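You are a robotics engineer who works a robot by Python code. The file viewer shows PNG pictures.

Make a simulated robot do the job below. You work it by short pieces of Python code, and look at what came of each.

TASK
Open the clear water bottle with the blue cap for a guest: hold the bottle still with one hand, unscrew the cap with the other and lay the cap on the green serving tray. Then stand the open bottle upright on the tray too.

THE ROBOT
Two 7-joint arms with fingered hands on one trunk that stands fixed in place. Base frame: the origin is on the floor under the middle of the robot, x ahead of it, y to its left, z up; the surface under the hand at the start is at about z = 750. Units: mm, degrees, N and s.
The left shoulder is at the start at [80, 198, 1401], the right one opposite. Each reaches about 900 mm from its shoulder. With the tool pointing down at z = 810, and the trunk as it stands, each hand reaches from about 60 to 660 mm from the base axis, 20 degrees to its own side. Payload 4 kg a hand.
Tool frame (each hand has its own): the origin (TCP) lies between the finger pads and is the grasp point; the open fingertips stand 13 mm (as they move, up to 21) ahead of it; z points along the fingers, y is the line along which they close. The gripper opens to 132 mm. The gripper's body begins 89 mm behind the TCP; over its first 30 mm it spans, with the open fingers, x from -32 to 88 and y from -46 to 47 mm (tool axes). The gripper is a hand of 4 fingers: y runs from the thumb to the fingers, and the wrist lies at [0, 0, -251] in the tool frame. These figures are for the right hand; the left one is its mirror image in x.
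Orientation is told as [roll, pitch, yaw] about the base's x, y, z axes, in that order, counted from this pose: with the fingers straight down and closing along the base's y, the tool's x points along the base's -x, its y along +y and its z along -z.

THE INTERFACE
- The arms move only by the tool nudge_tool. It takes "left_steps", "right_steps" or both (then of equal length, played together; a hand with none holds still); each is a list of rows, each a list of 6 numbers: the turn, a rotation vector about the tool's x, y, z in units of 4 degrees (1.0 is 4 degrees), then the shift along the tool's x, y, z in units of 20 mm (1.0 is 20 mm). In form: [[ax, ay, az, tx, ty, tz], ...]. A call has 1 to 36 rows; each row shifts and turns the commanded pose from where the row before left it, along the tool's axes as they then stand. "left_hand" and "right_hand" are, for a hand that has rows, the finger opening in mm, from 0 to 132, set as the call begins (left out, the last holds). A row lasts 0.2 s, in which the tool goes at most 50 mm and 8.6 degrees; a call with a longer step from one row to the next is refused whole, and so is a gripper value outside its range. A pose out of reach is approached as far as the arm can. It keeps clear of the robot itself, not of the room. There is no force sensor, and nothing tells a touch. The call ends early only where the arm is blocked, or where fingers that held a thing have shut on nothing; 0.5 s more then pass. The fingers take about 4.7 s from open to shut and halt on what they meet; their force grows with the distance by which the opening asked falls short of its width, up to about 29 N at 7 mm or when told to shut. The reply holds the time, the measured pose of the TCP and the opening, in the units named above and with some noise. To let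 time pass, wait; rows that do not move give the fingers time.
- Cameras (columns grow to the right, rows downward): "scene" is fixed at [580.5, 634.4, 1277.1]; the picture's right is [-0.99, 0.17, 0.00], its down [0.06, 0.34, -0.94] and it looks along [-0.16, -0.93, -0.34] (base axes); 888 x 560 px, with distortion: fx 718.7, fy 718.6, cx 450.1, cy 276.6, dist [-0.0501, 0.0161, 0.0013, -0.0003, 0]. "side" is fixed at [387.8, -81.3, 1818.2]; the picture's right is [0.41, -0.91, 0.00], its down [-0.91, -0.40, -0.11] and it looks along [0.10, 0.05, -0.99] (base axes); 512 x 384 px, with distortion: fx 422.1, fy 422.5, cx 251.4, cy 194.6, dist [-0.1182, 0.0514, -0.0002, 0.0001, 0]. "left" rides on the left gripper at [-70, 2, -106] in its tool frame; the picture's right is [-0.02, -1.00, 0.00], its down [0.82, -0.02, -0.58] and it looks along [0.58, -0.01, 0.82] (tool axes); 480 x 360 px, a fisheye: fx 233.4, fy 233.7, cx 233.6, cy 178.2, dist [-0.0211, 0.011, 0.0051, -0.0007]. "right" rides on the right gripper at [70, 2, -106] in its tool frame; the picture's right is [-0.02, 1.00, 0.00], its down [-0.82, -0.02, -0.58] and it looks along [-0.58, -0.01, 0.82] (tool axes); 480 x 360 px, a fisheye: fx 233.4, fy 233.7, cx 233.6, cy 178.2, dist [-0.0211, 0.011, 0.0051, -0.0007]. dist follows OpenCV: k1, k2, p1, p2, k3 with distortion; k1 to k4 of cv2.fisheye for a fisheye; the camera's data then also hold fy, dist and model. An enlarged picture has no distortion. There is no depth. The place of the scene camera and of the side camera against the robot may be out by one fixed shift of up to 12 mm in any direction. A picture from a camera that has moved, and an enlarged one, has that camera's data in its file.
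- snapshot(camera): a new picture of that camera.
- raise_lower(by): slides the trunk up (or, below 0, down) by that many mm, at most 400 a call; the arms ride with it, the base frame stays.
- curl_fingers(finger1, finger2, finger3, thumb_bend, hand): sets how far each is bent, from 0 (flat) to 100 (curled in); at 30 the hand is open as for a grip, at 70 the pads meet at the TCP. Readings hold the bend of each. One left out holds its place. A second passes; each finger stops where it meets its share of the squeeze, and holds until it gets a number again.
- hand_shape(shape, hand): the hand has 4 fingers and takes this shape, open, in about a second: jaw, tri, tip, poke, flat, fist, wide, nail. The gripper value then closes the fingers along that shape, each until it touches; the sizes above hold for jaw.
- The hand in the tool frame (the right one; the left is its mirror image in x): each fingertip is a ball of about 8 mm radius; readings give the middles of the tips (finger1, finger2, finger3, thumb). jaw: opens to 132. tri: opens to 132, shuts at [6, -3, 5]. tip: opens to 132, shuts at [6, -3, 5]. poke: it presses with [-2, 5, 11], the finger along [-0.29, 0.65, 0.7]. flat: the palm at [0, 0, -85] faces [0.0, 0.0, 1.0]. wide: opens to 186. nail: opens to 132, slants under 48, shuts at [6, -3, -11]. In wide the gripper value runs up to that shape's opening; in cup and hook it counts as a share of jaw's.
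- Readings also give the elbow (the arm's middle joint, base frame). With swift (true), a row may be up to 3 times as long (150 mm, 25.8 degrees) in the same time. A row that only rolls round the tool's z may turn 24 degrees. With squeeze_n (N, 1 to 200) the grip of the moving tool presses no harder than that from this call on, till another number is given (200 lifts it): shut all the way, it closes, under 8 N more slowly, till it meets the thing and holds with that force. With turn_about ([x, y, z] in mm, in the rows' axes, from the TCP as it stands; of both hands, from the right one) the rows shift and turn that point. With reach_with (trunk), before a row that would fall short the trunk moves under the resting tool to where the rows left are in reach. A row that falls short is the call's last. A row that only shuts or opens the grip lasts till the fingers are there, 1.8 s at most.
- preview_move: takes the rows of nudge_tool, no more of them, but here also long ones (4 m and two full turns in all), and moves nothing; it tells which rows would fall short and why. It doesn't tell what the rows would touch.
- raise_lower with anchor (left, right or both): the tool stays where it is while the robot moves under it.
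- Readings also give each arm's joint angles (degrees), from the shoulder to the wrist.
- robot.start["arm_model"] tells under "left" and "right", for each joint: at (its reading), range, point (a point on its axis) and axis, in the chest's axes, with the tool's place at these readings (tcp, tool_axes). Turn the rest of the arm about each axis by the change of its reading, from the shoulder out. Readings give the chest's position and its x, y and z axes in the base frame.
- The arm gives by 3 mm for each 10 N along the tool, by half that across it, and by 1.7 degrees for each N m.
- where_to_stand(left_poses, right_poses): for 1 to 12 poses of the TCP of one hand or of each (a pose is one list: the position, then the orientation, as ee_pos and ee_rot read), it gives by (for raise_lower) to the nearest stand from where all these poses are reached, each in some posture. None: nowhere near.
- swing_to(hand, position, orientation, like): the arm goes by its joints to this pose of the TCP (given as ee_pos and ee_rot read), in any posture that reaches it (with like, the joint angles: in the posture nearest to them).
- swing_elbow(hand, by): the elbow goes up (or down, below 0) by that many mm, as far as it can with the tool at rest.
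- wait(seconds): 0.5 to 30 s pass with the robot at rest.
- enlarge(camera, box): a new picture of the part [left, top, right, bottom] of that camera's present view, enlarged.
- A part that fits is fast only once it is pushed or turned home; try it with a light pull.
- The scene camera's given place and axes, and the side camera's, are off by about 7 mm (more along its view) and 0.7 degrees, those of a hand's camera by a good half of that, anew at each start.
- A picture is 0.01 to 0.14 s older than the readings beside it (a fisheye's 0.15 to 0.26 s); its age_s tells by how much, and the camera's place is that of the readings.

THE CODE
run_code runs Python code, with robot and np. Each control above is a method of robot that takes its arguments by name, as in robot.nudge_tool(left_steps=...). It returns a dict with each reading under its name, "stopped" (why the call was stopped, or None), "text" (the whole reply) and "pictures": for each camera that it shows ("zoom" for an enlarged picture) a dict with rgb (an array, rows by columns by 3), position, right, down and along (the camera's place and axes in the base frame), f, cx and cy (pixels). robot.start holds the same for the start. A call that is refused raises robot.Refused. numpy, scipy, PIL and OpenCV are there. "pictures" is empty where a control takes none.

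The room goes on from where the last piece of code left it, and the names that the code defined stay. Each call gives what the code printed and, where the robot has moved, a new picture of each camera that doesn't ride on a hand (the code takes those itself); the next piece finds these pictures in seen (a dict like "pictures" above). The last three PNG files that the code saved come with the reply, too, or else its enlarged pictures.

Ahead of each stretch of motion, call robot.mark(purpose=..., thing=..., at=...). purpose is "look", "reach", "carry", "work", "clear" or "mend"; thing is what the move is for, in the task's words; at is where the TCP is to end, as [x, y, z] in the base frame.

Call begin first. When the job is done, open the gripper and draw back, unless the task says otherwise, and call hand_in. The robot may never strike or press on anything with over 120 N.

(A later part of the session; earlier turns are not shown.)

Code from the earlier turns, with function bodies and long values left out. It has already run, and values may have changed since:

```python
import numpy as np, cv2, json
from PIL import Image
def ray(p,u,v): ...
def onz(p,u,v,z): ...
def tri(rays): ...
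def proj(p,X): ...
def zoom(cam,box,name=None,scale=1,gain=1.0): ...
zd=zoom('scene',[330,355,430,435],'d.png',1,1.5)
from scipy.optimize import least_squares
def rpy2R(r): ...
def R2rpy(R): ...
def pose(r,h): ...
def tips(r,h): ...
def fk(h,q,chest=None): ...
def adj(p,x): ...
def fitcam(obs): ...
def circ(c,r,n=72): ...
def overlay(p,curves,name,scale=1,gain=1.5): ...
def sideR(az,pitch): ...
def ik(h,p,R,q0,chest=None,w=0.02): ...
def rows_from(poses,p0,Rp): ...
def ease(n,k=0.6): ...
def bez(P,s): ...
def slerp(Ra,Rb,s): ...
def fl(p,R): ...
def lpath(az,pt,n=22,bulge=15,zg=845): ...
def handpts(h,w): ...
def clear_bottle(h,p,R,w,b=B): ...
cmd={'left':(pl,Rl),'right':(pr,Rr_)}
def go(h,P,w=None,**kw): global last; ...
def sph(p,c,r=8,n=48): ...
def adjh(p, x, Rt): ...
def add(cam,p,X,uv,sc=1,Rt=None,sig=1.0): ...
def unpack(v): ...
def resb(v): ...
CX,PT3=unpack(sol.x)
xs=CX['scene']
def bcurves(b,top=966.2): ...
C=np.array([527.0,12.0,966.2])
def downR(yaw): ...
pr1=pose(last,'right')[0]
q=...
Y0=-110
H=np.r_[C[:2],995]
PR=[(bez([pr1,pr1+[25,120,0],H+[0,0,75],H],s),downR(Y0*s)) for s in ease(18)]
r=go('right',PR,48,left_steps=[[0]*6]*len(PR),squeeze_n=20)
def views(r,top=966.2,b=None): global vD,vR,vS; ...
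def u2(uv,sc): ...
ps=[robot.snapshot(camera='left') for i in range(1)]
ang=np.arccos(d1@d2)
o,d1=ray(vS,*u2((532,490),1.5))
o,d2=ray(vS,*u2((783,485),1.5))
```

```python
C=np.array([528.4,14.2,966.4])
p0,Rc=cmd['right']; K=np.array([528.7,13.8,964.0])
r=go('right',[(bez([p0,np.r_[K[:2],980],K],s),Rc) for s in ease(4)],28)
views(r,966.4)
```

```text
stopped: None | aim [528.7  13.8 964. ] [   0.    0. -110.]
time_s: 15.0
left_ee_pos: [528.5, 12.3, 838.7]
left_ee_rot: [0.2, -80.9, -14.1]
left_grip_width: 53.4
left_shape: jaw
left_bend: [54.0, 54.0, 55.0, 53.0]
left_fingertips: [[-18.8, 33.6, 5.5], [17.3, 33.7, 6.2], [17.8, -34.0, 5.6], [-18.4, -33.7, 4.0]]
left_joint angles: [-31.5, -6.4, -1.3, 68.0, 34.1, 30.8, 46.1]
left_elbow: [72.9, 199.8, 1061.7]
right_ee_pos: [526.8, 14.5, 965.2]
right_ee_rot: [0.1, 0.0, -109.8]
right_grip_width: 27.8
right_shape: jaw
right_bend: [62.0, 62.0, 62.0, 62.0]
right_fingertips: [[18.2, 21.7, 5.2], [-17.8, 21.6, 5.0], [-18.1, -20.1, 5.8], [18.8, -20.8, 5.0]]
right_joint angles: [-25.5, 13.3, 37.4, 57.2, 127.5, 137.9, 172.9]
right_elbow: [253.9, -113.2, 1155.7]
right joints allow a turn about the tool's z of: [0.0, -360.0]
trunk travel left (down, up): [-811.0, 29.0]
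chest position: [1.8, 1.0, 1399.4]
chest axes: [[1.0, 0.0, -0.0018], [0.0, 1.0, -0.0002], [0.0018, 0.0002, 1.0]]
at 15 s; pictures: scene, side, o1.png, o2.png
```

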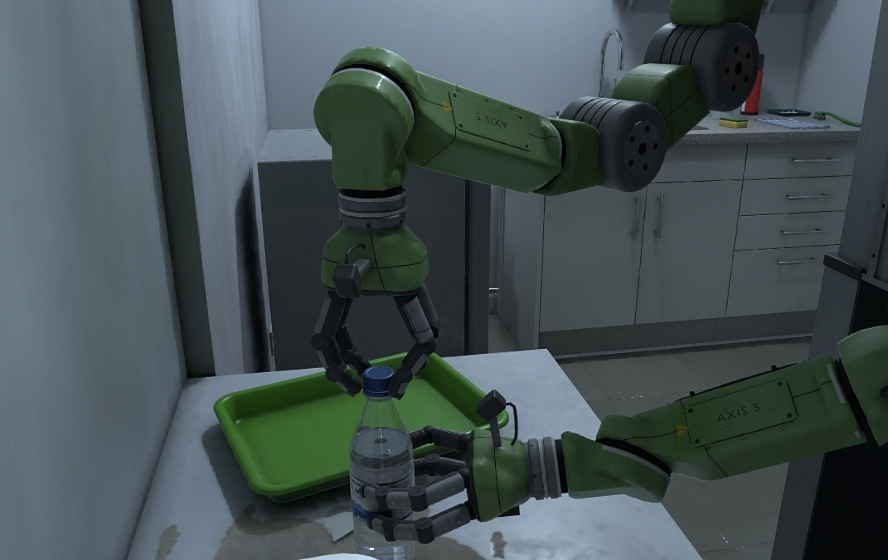

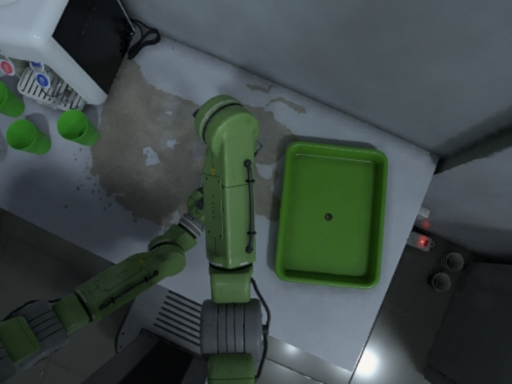

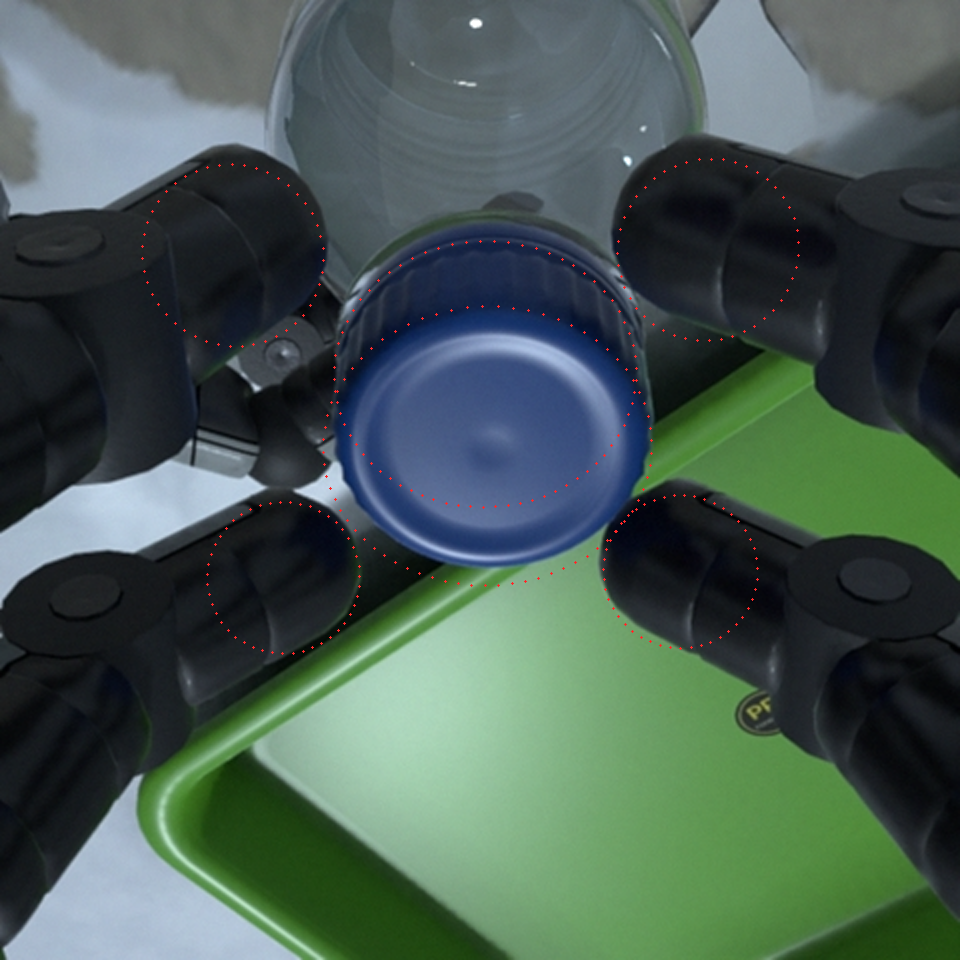

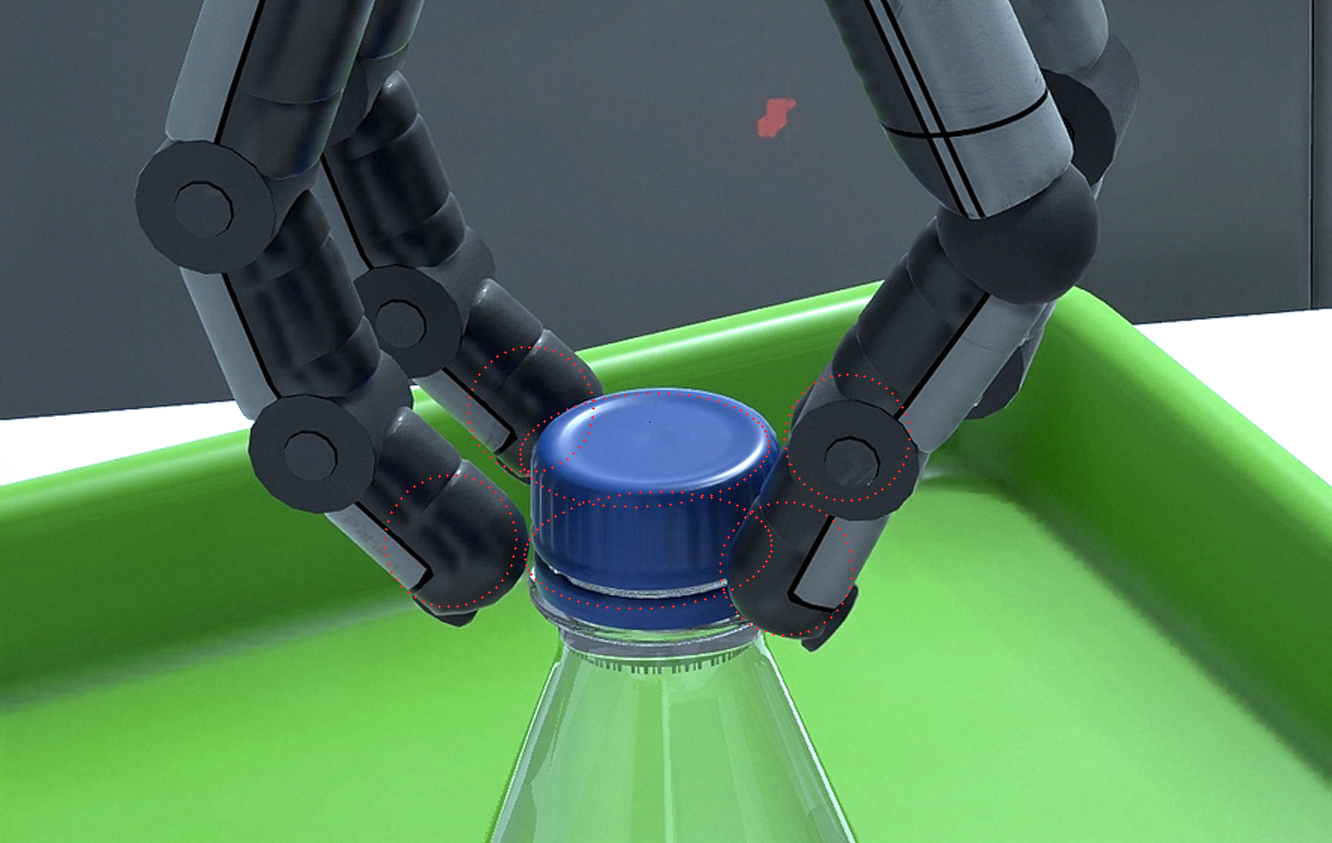

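```python
K=np.array([528.3,13.9,964.0])
r=go('right',[(K,Rc)],0,squeeze_n=200)
C=np.array([527.4,13.5,966.6])
views(r,966.6)
zLa=zoom('left',[150,130,330,300],'o3.png',2,1.5)
```

```text
stopped: None | aim [528.3  13.9 964. ] [   0.    0. -110.]
time_s: 16.7
left_ee_pos: [527.7, 13.4, 839.7]
left_ee_rot: [0.2, -81.0, -14.1]
left_grip_width: 53.4
left_shape: jaw
left_bend: [54.0, 54.0, 55.0, 53.0]
left_fingertips: [[-18.8, 33.6, 5.5], [17.3, 33.7, 6.2], [17.8, -34.0, 5.6], [-18.4, -33.7, 4.0]]
left_joint angles: [-31.5, -6.5, -1.4, 68.1, 34.0, 31.1, 46.1]
left_elbow: [76.0, 199.8, 1061.8]
right_ee_pos: [525.8, 14.6, 962.6]
right_ee_rot: [0.2, -0.3, -109.9]
right_grip_width: 4.7
right_shape: jaw
right_bend: [72.0, 69.0, 69.0, 72.0]
right_fingertips: [[19.1, 4.9, 2.5], [-17.9, 9.6, 4.7], [-17.9, -11.1, 4.4], [19.9, -2.2, 1.8]]
right_joint angles: [-25.6, 13.3, 37.3, 57.2, 127.4, 137.8, 173.0]
right_elbow: [250.0, -114.2, 1155.5]
right joints allow a turn about the tool's z of: [0.0, -360.0]
trunk travel left (down, up): [-811.0, 29.0]
chest position: [1.8, 1.1, 1399.4]
chest axes: [[1.0, 0.0, -0.0018], [0.0, 1.0, -0.0002], [0.0018, 0.0002, 1.0]]
at 17 s; pictures: scene, side, o1.png, o2.png, o3.png
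```

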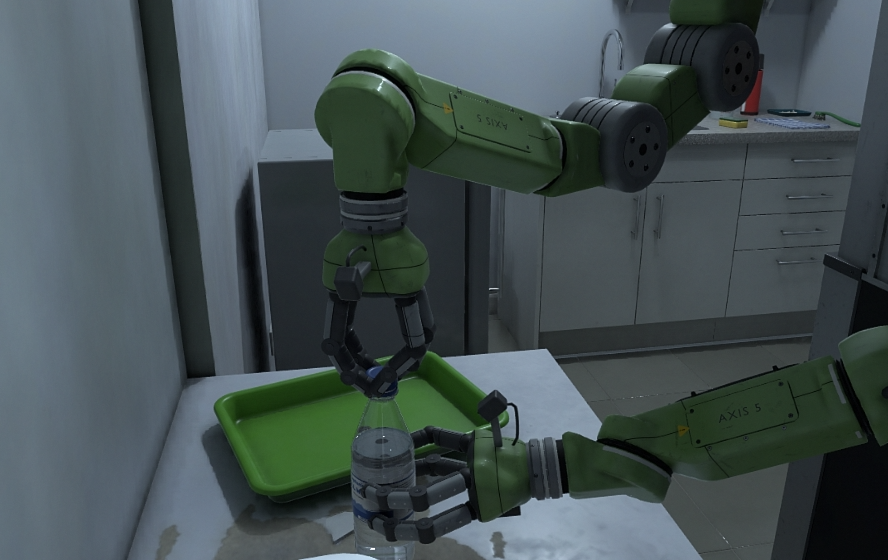

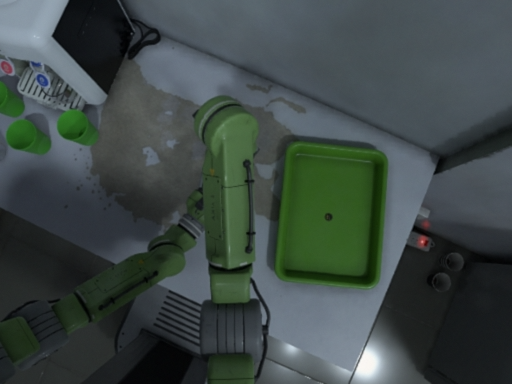

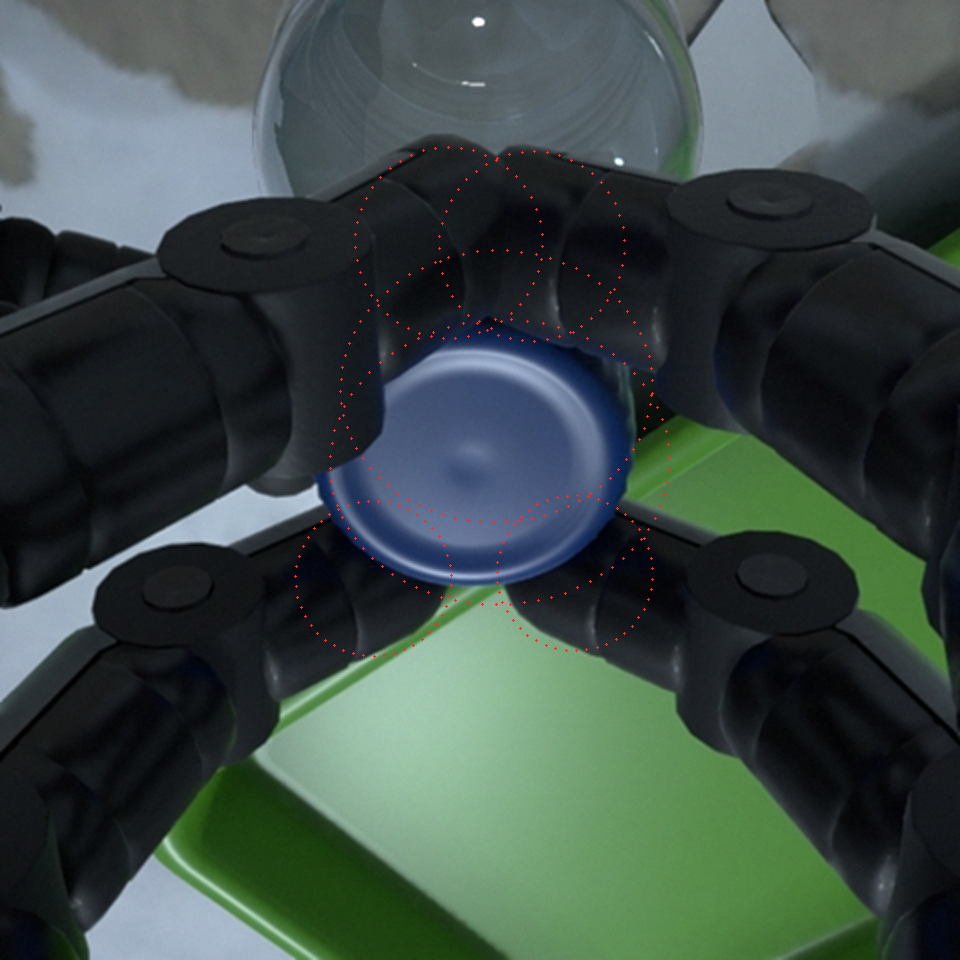

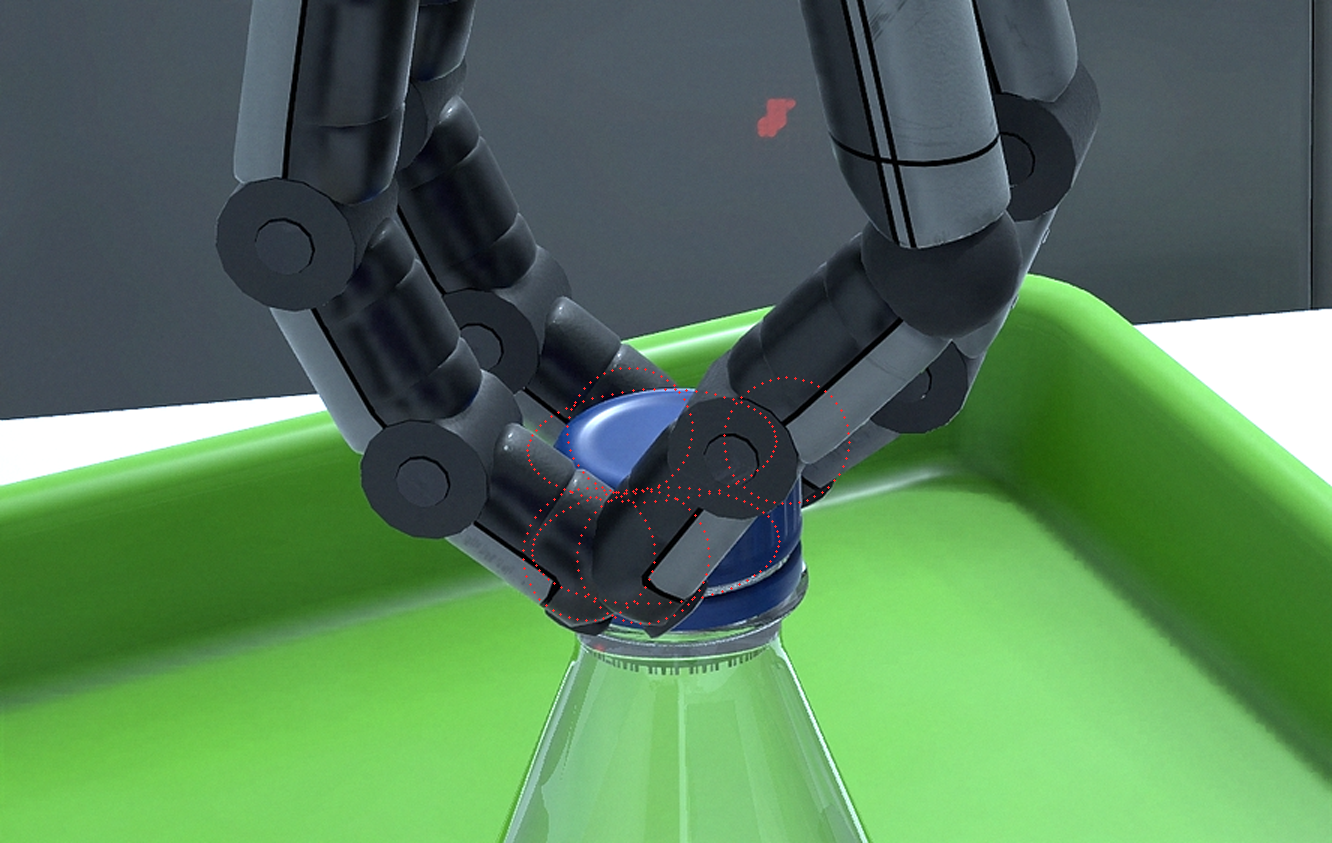

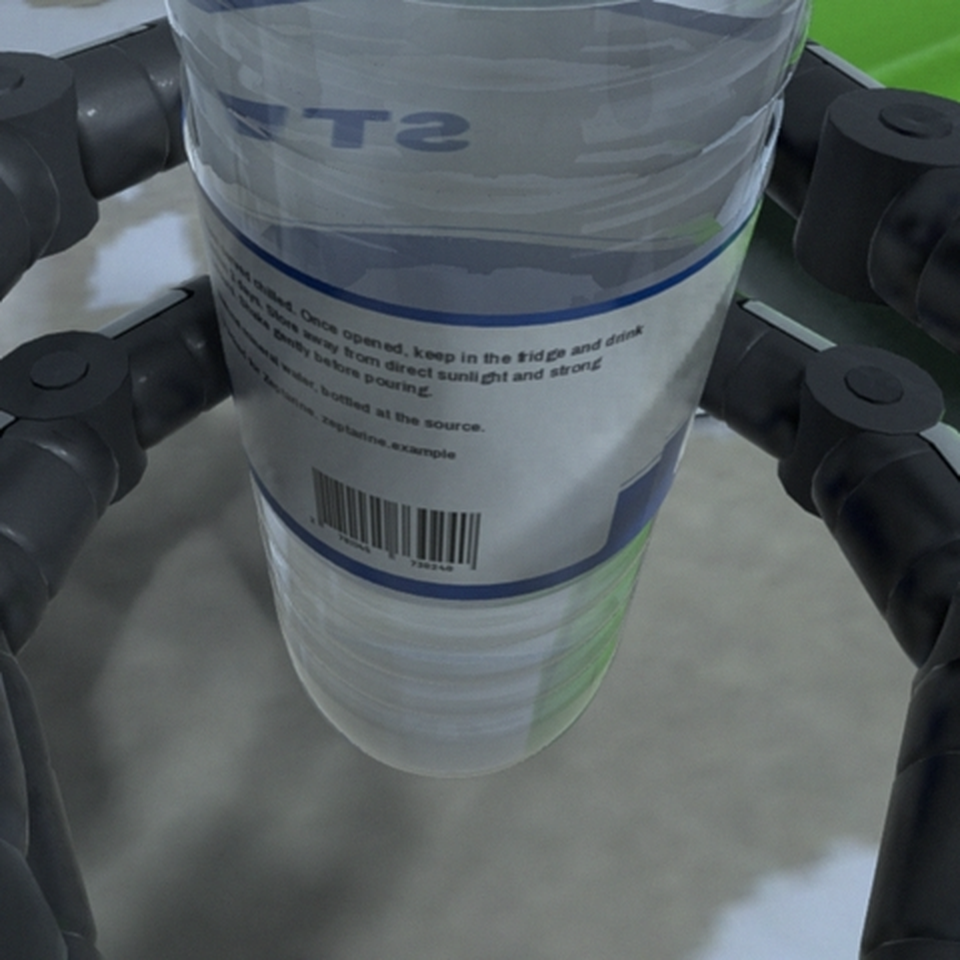

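```python
ref=zoom('right',[208,140,268,195])
robot.mark(purpose='work',thing='blue cap',at=[527.6,13.8,966.])
K=np.array([527.6,13.8,963.8])
P=[(K+[0,0,a/360*2.5],downR(Y0+a)) for a in (4,11,19,27,35,43,50,54)]
r=go('right',P)
now=zoom('right',[208,140,268,195])
Image.fromarray(np.clip(np.hstack([ref['rgb'],now['rgb']])*2.2,0,255).astype(np.uint8)).resize((1920,960),Image.LANCZOS).save('a.png')
zoom('scene',[330,345,430,420],'b.png',1.5,2)
zLb=zoom('left',[150,130,330,300],'c.png',2,1.5)
```

```text
stopped: None | aim [527.6  13.8 964.2] [  0.   0. -56.]
time_s: 18.8
left_ee_pos: [526.9, 13.5, 839.4]
left_ee_rot: [0.2, -81.4, -13.7]
left_grip_width: 53.2
left_shape: jaw
left_bend: [55.0, 54.0, 54.0, 53.0]
left_fingertips: [[-17.9, 33.8, 4.4], [17.3, 33.7, 6.2], [17.8, -34.0, 5.6], [-18.4, -33.7, 4.0]]
left_joint angles: [-31.7, -6.5, -1.4, 68.0, 34.0, 31.6, 45.9]
left_elbow: [76.6, 199.1, 1059.4]
right_ee_pos: [527.9, 14.8, 965.3]
right_ee_rot: [0.2, -0.2, -56.1]
right_grip_width: 0.1
right_shape: jaw
right_bend: [69.0, 74.0, 71.0, 77.0]
right_fingertips: [[18.1, 10.0, 5.3], [-17.1, -0.2, 1.8], [-18.2, -6.1, 4.2], [21.2, 5.3, -1.3]]
right_joint angles: [-25.6, 10.6, 43.9, 51.7, 130.0, 134.3, 121.8]
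right_elbow: [248.6, -115.0, 1165.9]
right joints allow a turn about the tool's z of: [60.0, -310.0]
trunk travel left (down, up): [-811.0, 29.0]
chest position: [1.5, 1.3, 1399.4]
chest axes: [[1.0, 0.0, -0.0015], [0.0, 1.0, -0.0004], [0.0015, 0.0004, 1.0]]
at 19 s; pictures: scene, side, a.png, b.png, c.png
```

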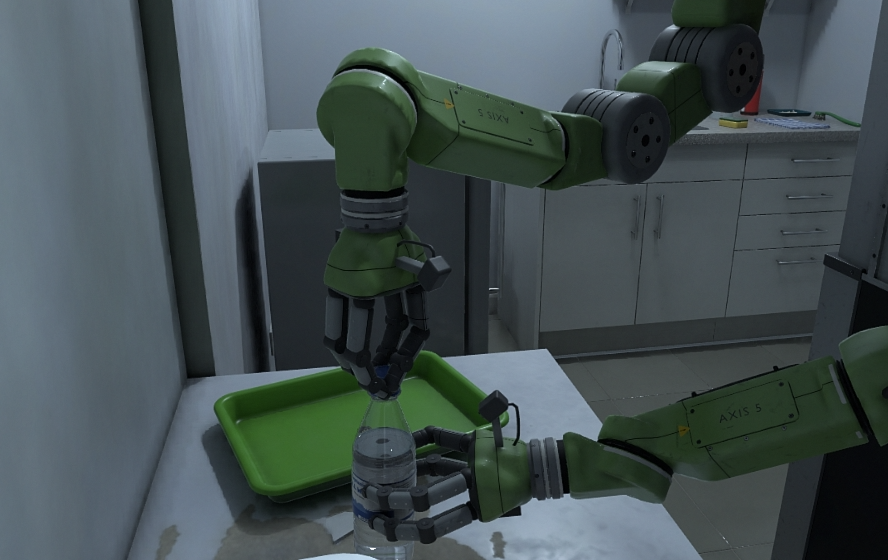

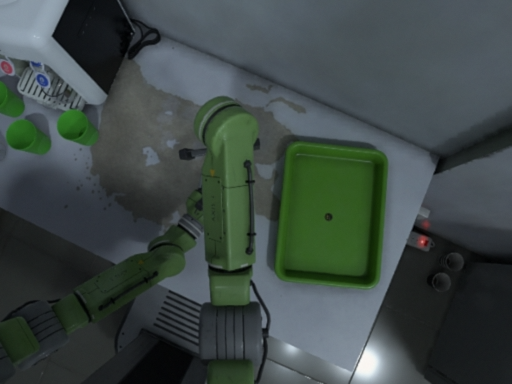

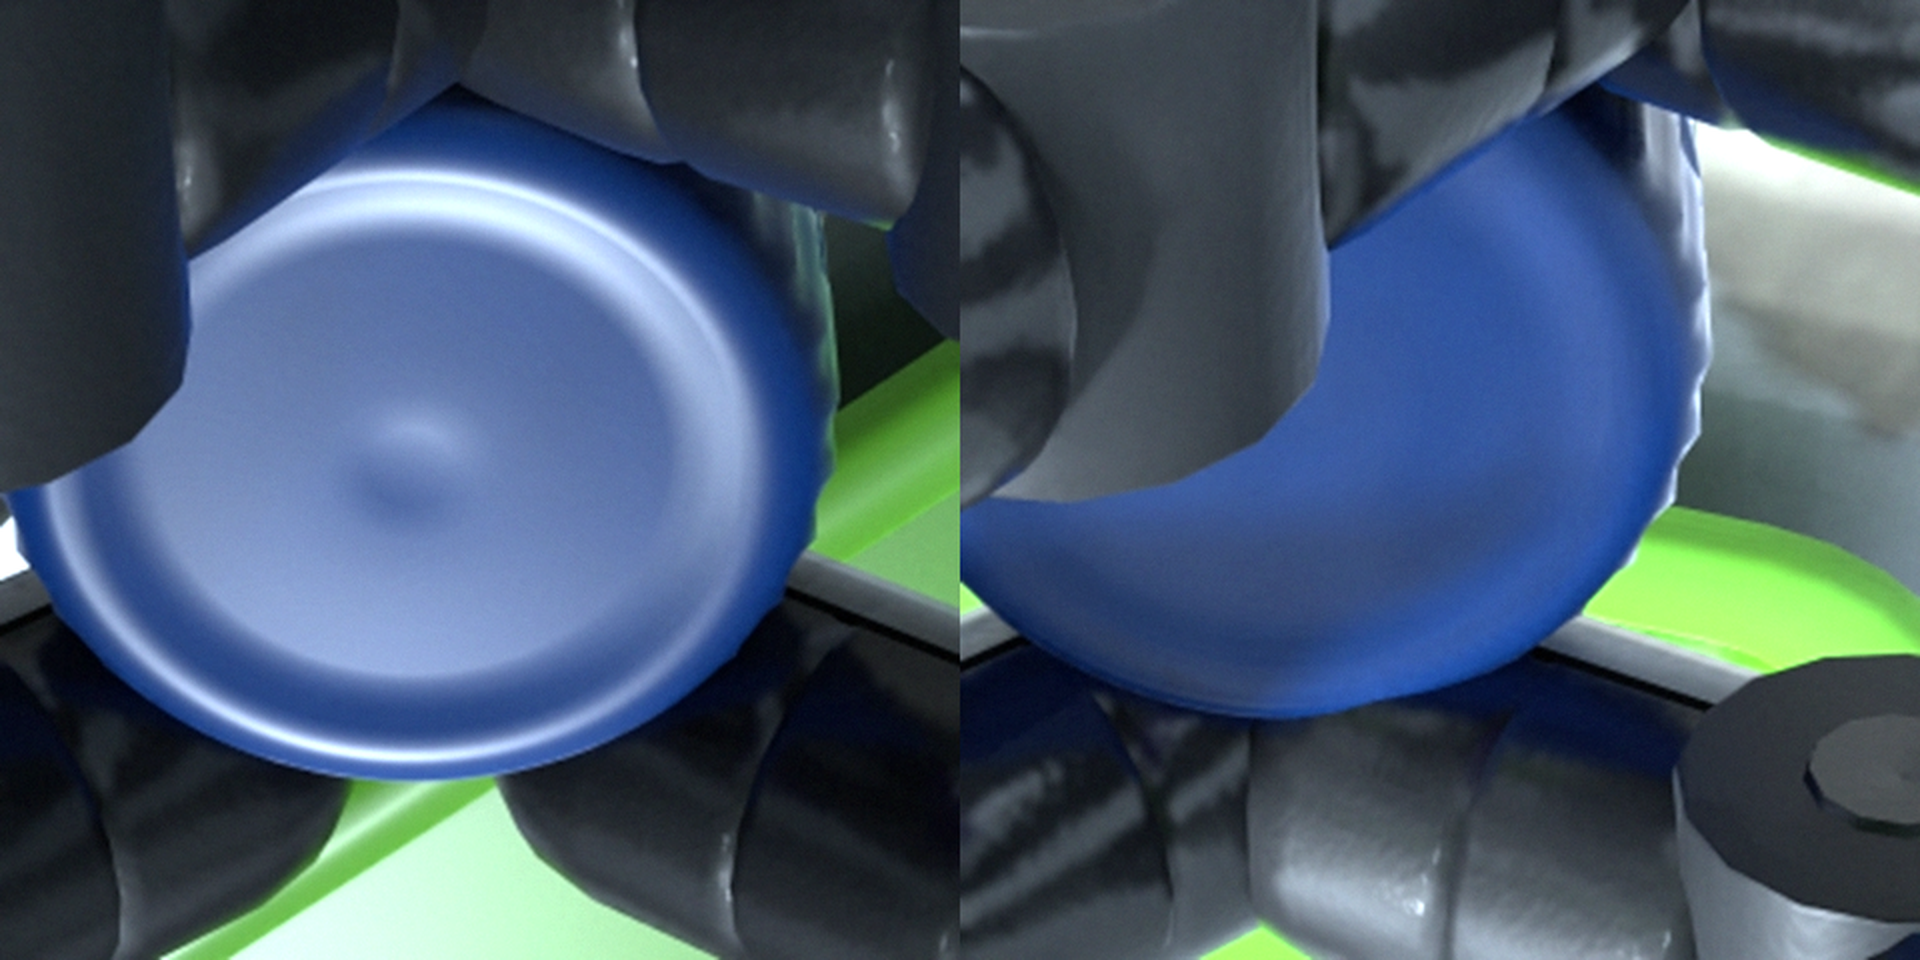

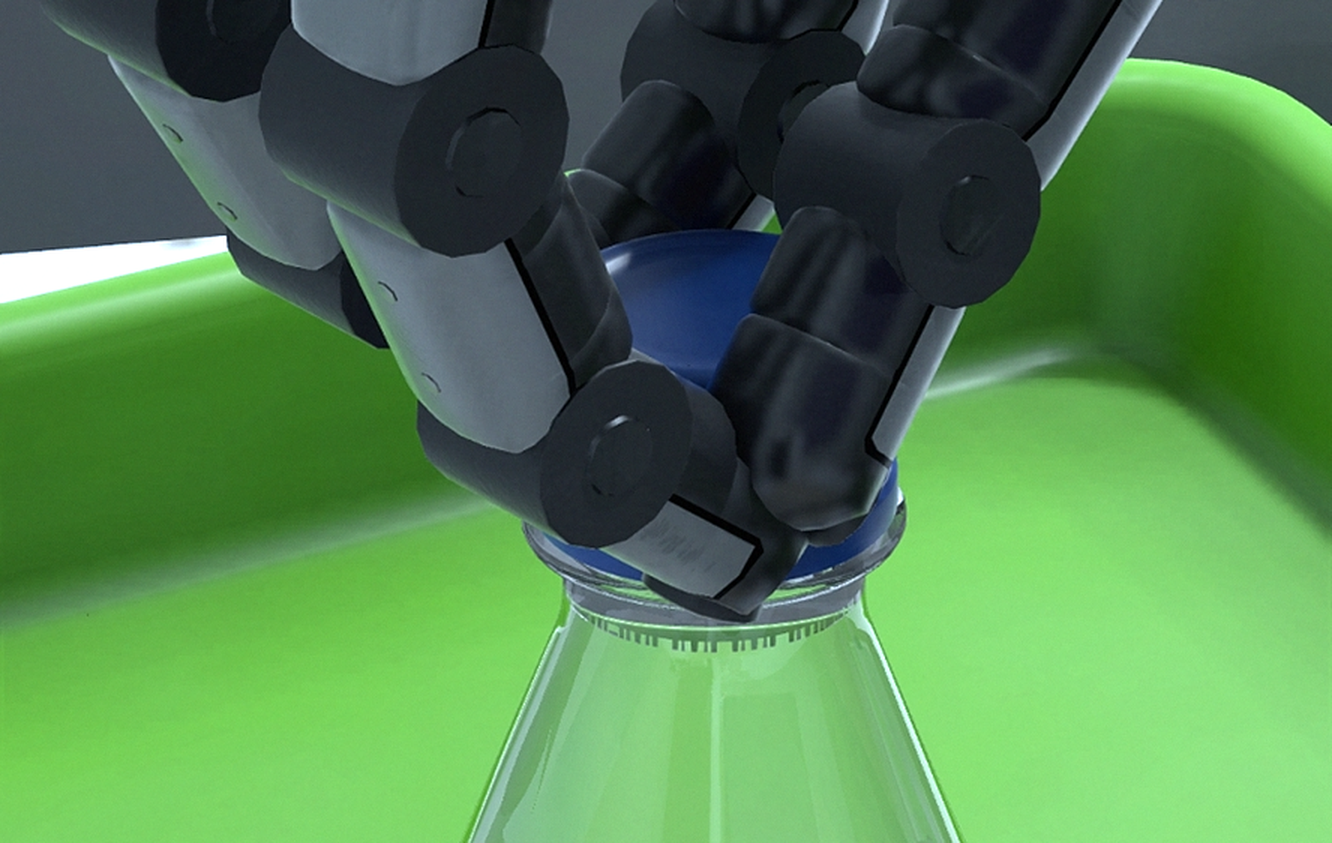

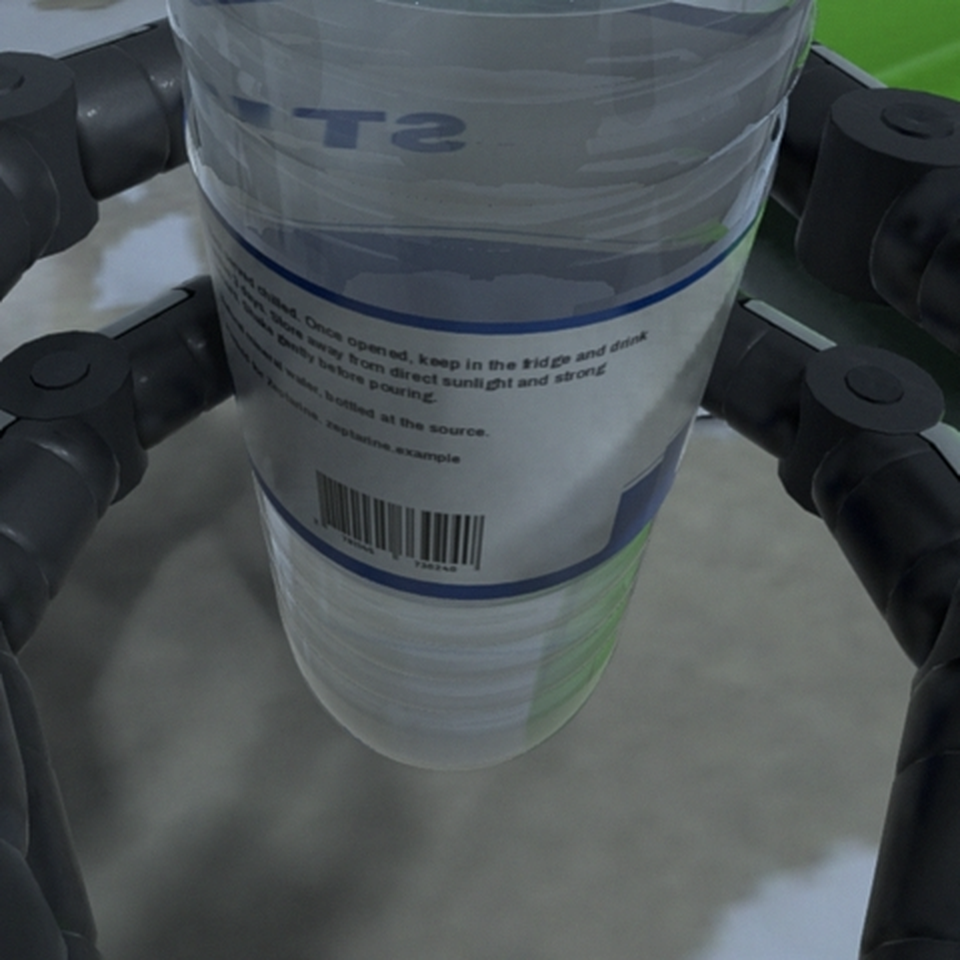

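```python
zd2=zoom('scene',[330,355,430,435])
def crop(p,x0,y0,x1,y1,g=2.0,s=3): 
    return cv2.resize(np.clip(p['rgb'][y0:y1,x0:x1]*g,0,255).astype(np.uint8),None,fx=s,fy=s,interpolation=cv2.INTER_CUBIC)
a=cv2.cvtColor(zd['rgb'],cv2.COLOR_RGB2GRAY); b=cv2.cvtColor(zd2['rgb'],cv2.COLOR_RGB2GRAY)
m=cv2.matchTemplate(b,a[305:380,320:550],cv2.TM_CCOEFF_NORMED); _,mx,_,loc=cv2.minMaxLoc(m); dx,dy=loc[0]-320,loc[1]-305; print(mx,dx,dy)
im=np.hstack([crop(zd,290,50,570,370),crop(zd2,290+dx,50+dy,570+dx,370+dy)])
for y in range(0,960,60): im[y,::6]=(255,0,0)
Image.fromarray(im).save('a.png')
```

```text
0.5636520385742188 56 -3
at 19 s; pictures: a.png
```

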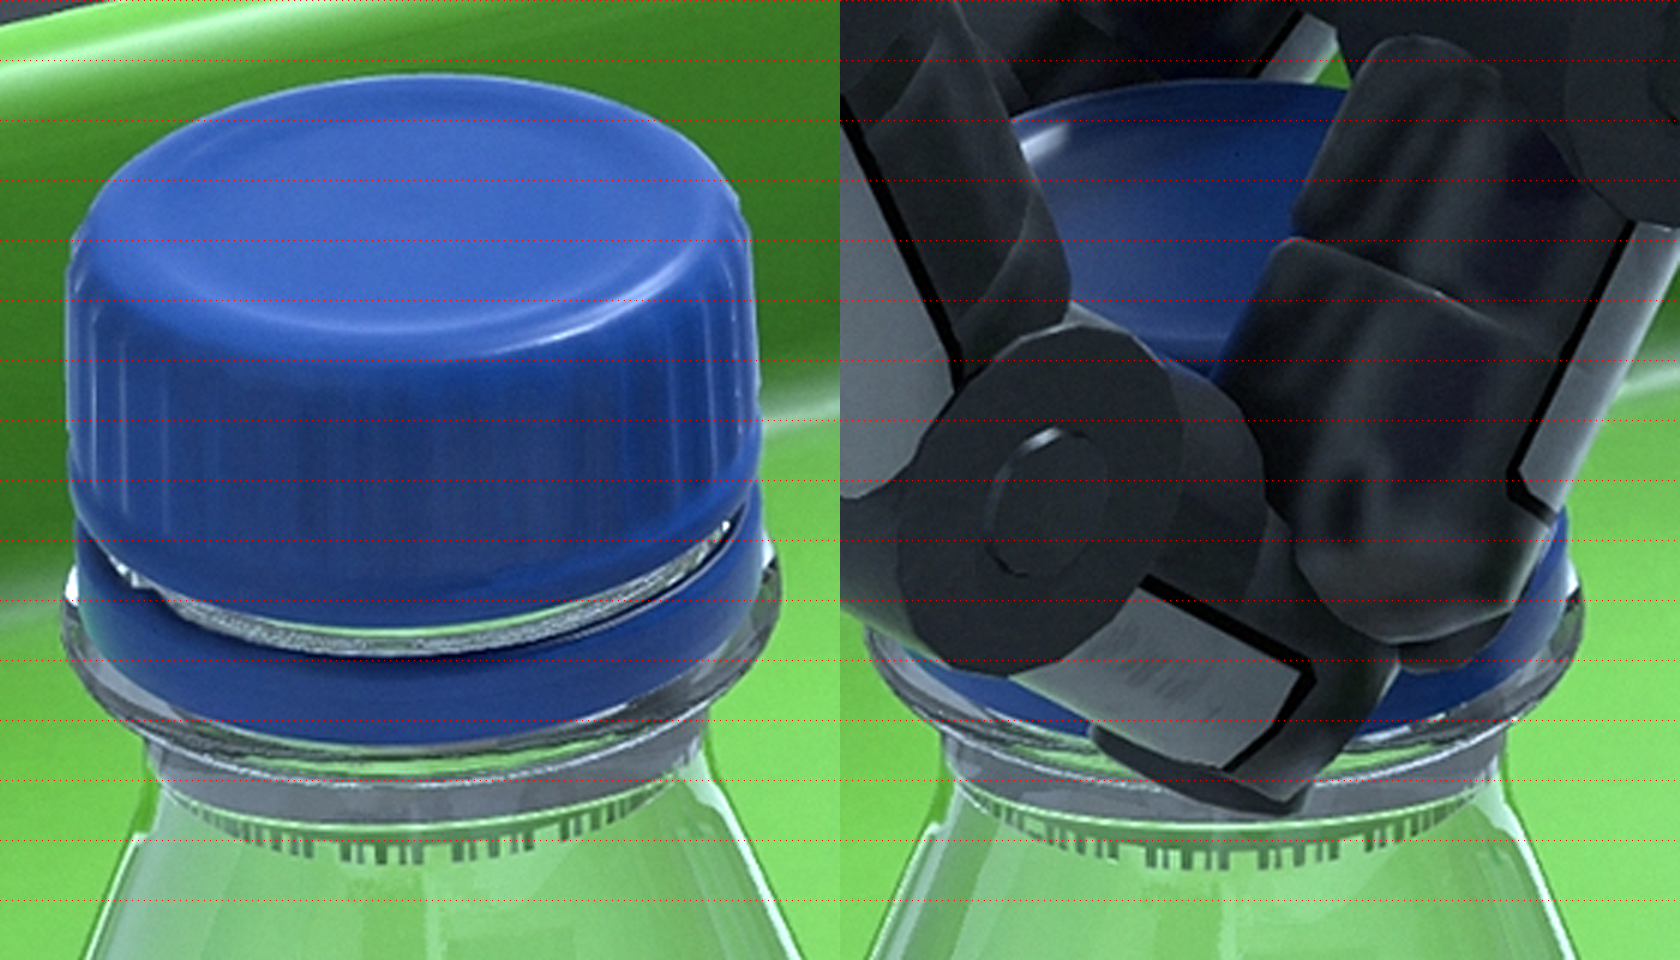

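```python
def az(p,pts,c,z): 
    X=np.array([onz(p,*u2(uv,2),z) for uv in pts]); d=X[:,:2]-c[:2]
    return np.degrees(np.arctan2(d[:,1],d[:,0])),np.linalg.norm(d,axis=1),X
refc=adjh(ref,CX['right'],downR(-110)); nowc=adjh(now,CX['right'],downR(-56))
c0=onz(refc,*u2((415,465),2),966.4); print(c0)
a0,r0,X0=az(refc,[(836,470),(817,540),(785,603),(738,668),(17,548),(55,618),(107,675)],c0,963.5); print(a0,r0)
f0=onz(refc,*u2((410,779),2),965); print(np.linalg.norm(f0[:2]-c0[:2]))
a1,r1_,X1=az(nowc,[(751,358),(740,432),(716,503),(677,563),(625,615)],c0,963.5)
f1=onz(nowc,*u2((300,717),2),965)
s=least_squares(lambda c:np.r_[np.linalg.norm(X1[:,:2]-c,axis=1)-r0.mean(),np.linalg.norm(f1[:2]-c)-np.linalg.norm(f0[:2]-c0[:2])],c0[:2]); print(s.x,s.fun)
print(az(nowc,[(751,358),(740,432),(716,503),(677,563),(625,615)],s.x,963.5)[:2])
```

```text
[525.6  15.8 966.4]
[ -29.2  -40.6  -51.4  -63.2  179.4 -168.3 -156.9] [15.3 15.6 15.9 16.3 15.4 15.8 16. ]
14.97454706439835
[522.9  12.9] [-0.2 -0.1  0.1  0.1  0.2 -0.2]
(array([ 33.7,  22. ,  10.3,  -0.6, -11.6]), array([15.6, 15.6, 15.8, 15.9, 15.9]))
at 19 s; pictures: none, as the robot has not moved
```

```python
N=np.array([527.2,13.2]); off=np.array([0,-4.8,0.])
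def cappose(a,k=1.0,dz=0):
    R=downR(Y0+a); return (np.r_[N,963.3+a/360*2.5+dz]-k*(R@off),R)
ref=now
A=54+ease(14,0.4)*95.6
P=[cappose(a,min(1,(i+1)/4)) for i,a in enumerate(A)]
r=go('right',P)
def check():
    global now,zd2
    now=zoom('right',[208,140,268,195])
    Image.fromarray(np.clip(np.hstack([ref['rgb'],now['rgb']])*2.2,0,255).astype(np.uint8)).resize((1920,960),Image.LANCZOS).save('a.png')
    zd2=zoom('scene',[330,355,430,435])
    a=cv2.cvtColor(zd['rgb'],cv2.COLOR_RGB2GRAY); b=cv2.cvtColor(zd2['rgb'],cv2.COLOR_RGB2GRAY)
    m=cv2.matchTemplate(b[280:400,250:620],a[318:345,345:520],cv2.TM_CCOEFF_NORMED); _,mx,_,loc=cv2.minMaxLoc(m); dx,dy=loc[0]+250-345,loc[1]+280-318; print(mx,dx,dy)
    dy=max(dy,-30)
    im=np.hstack([crop(zd,290,30,570,370),crop(zd2,290+dx,30+dy,570+dx,370+dy)])
    for y in range(0,1020,60): im[y,::6]=(255,0,0)
    Image.fromarray(im).save('b.png')
    zoom('left',[150,60,330,300],'c.png',1.5,1.5)
check()
```

```text
stopped: None | aim [524.1  16.9 964.3] [ 0.   0.  39.6]
time_s: 22.1
left_ee_pos: [527.5, 13.5, 839.3]
left_ee_rot: [1.2, -81.3, -14.9]
left_grip_width: 53.2
left_shape: jaw
left_bend: [55.0, 54.0, 54.0, 53.0]
left_fingertips: [[-17.9, 33.8, 4.4], [17.3, 33.7, 6.2], [17.8, -34.0, 5.6], [-18.4, -33.7, 4.0]]
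left_joint angles: [-31.6, -6.4, -1.4, 68.0, 33.9, 31.4, 46.0]
left_elbow: [76.6, 199.1, 1059.4]
right_ee_pos: [522.9, 17.3, 965.8]
right_ee_rot: [-0.1, 0.0, 39.8]
right_grip_width: 0.1
right_shape: jaw
right_bend: [69.0, 74.0, 70.0, 77.0]
right_fingertips: [[18.1, 10.0, 5.3], [-17.1, -0.2, 1.8], [-18.0, -7.2, 4.8], [21.2, 5.3, -1.3]]
right_joint angles: [-26.0, 6.8, 55.7, 40.0, 133.9, 128.5, 30.1]
right_elbow: [248.3, -113.2, 1185.4]
right joints allow a turn about the tool's z of: [150.0, -210.0]
trunk travel left (down, up): [-811.0, 29.0]
chest position: [1.0, 0.9, 1399.8]
chest axes: [[1.0, 0.0, -0.0013], [0.0, 1.0, -0.0002], [0.0013, 0.0002, 1.0]]
0.6661903262138367 48 -7
at 22 s; pictures: scene, side, a.png, b.png, c.png
```

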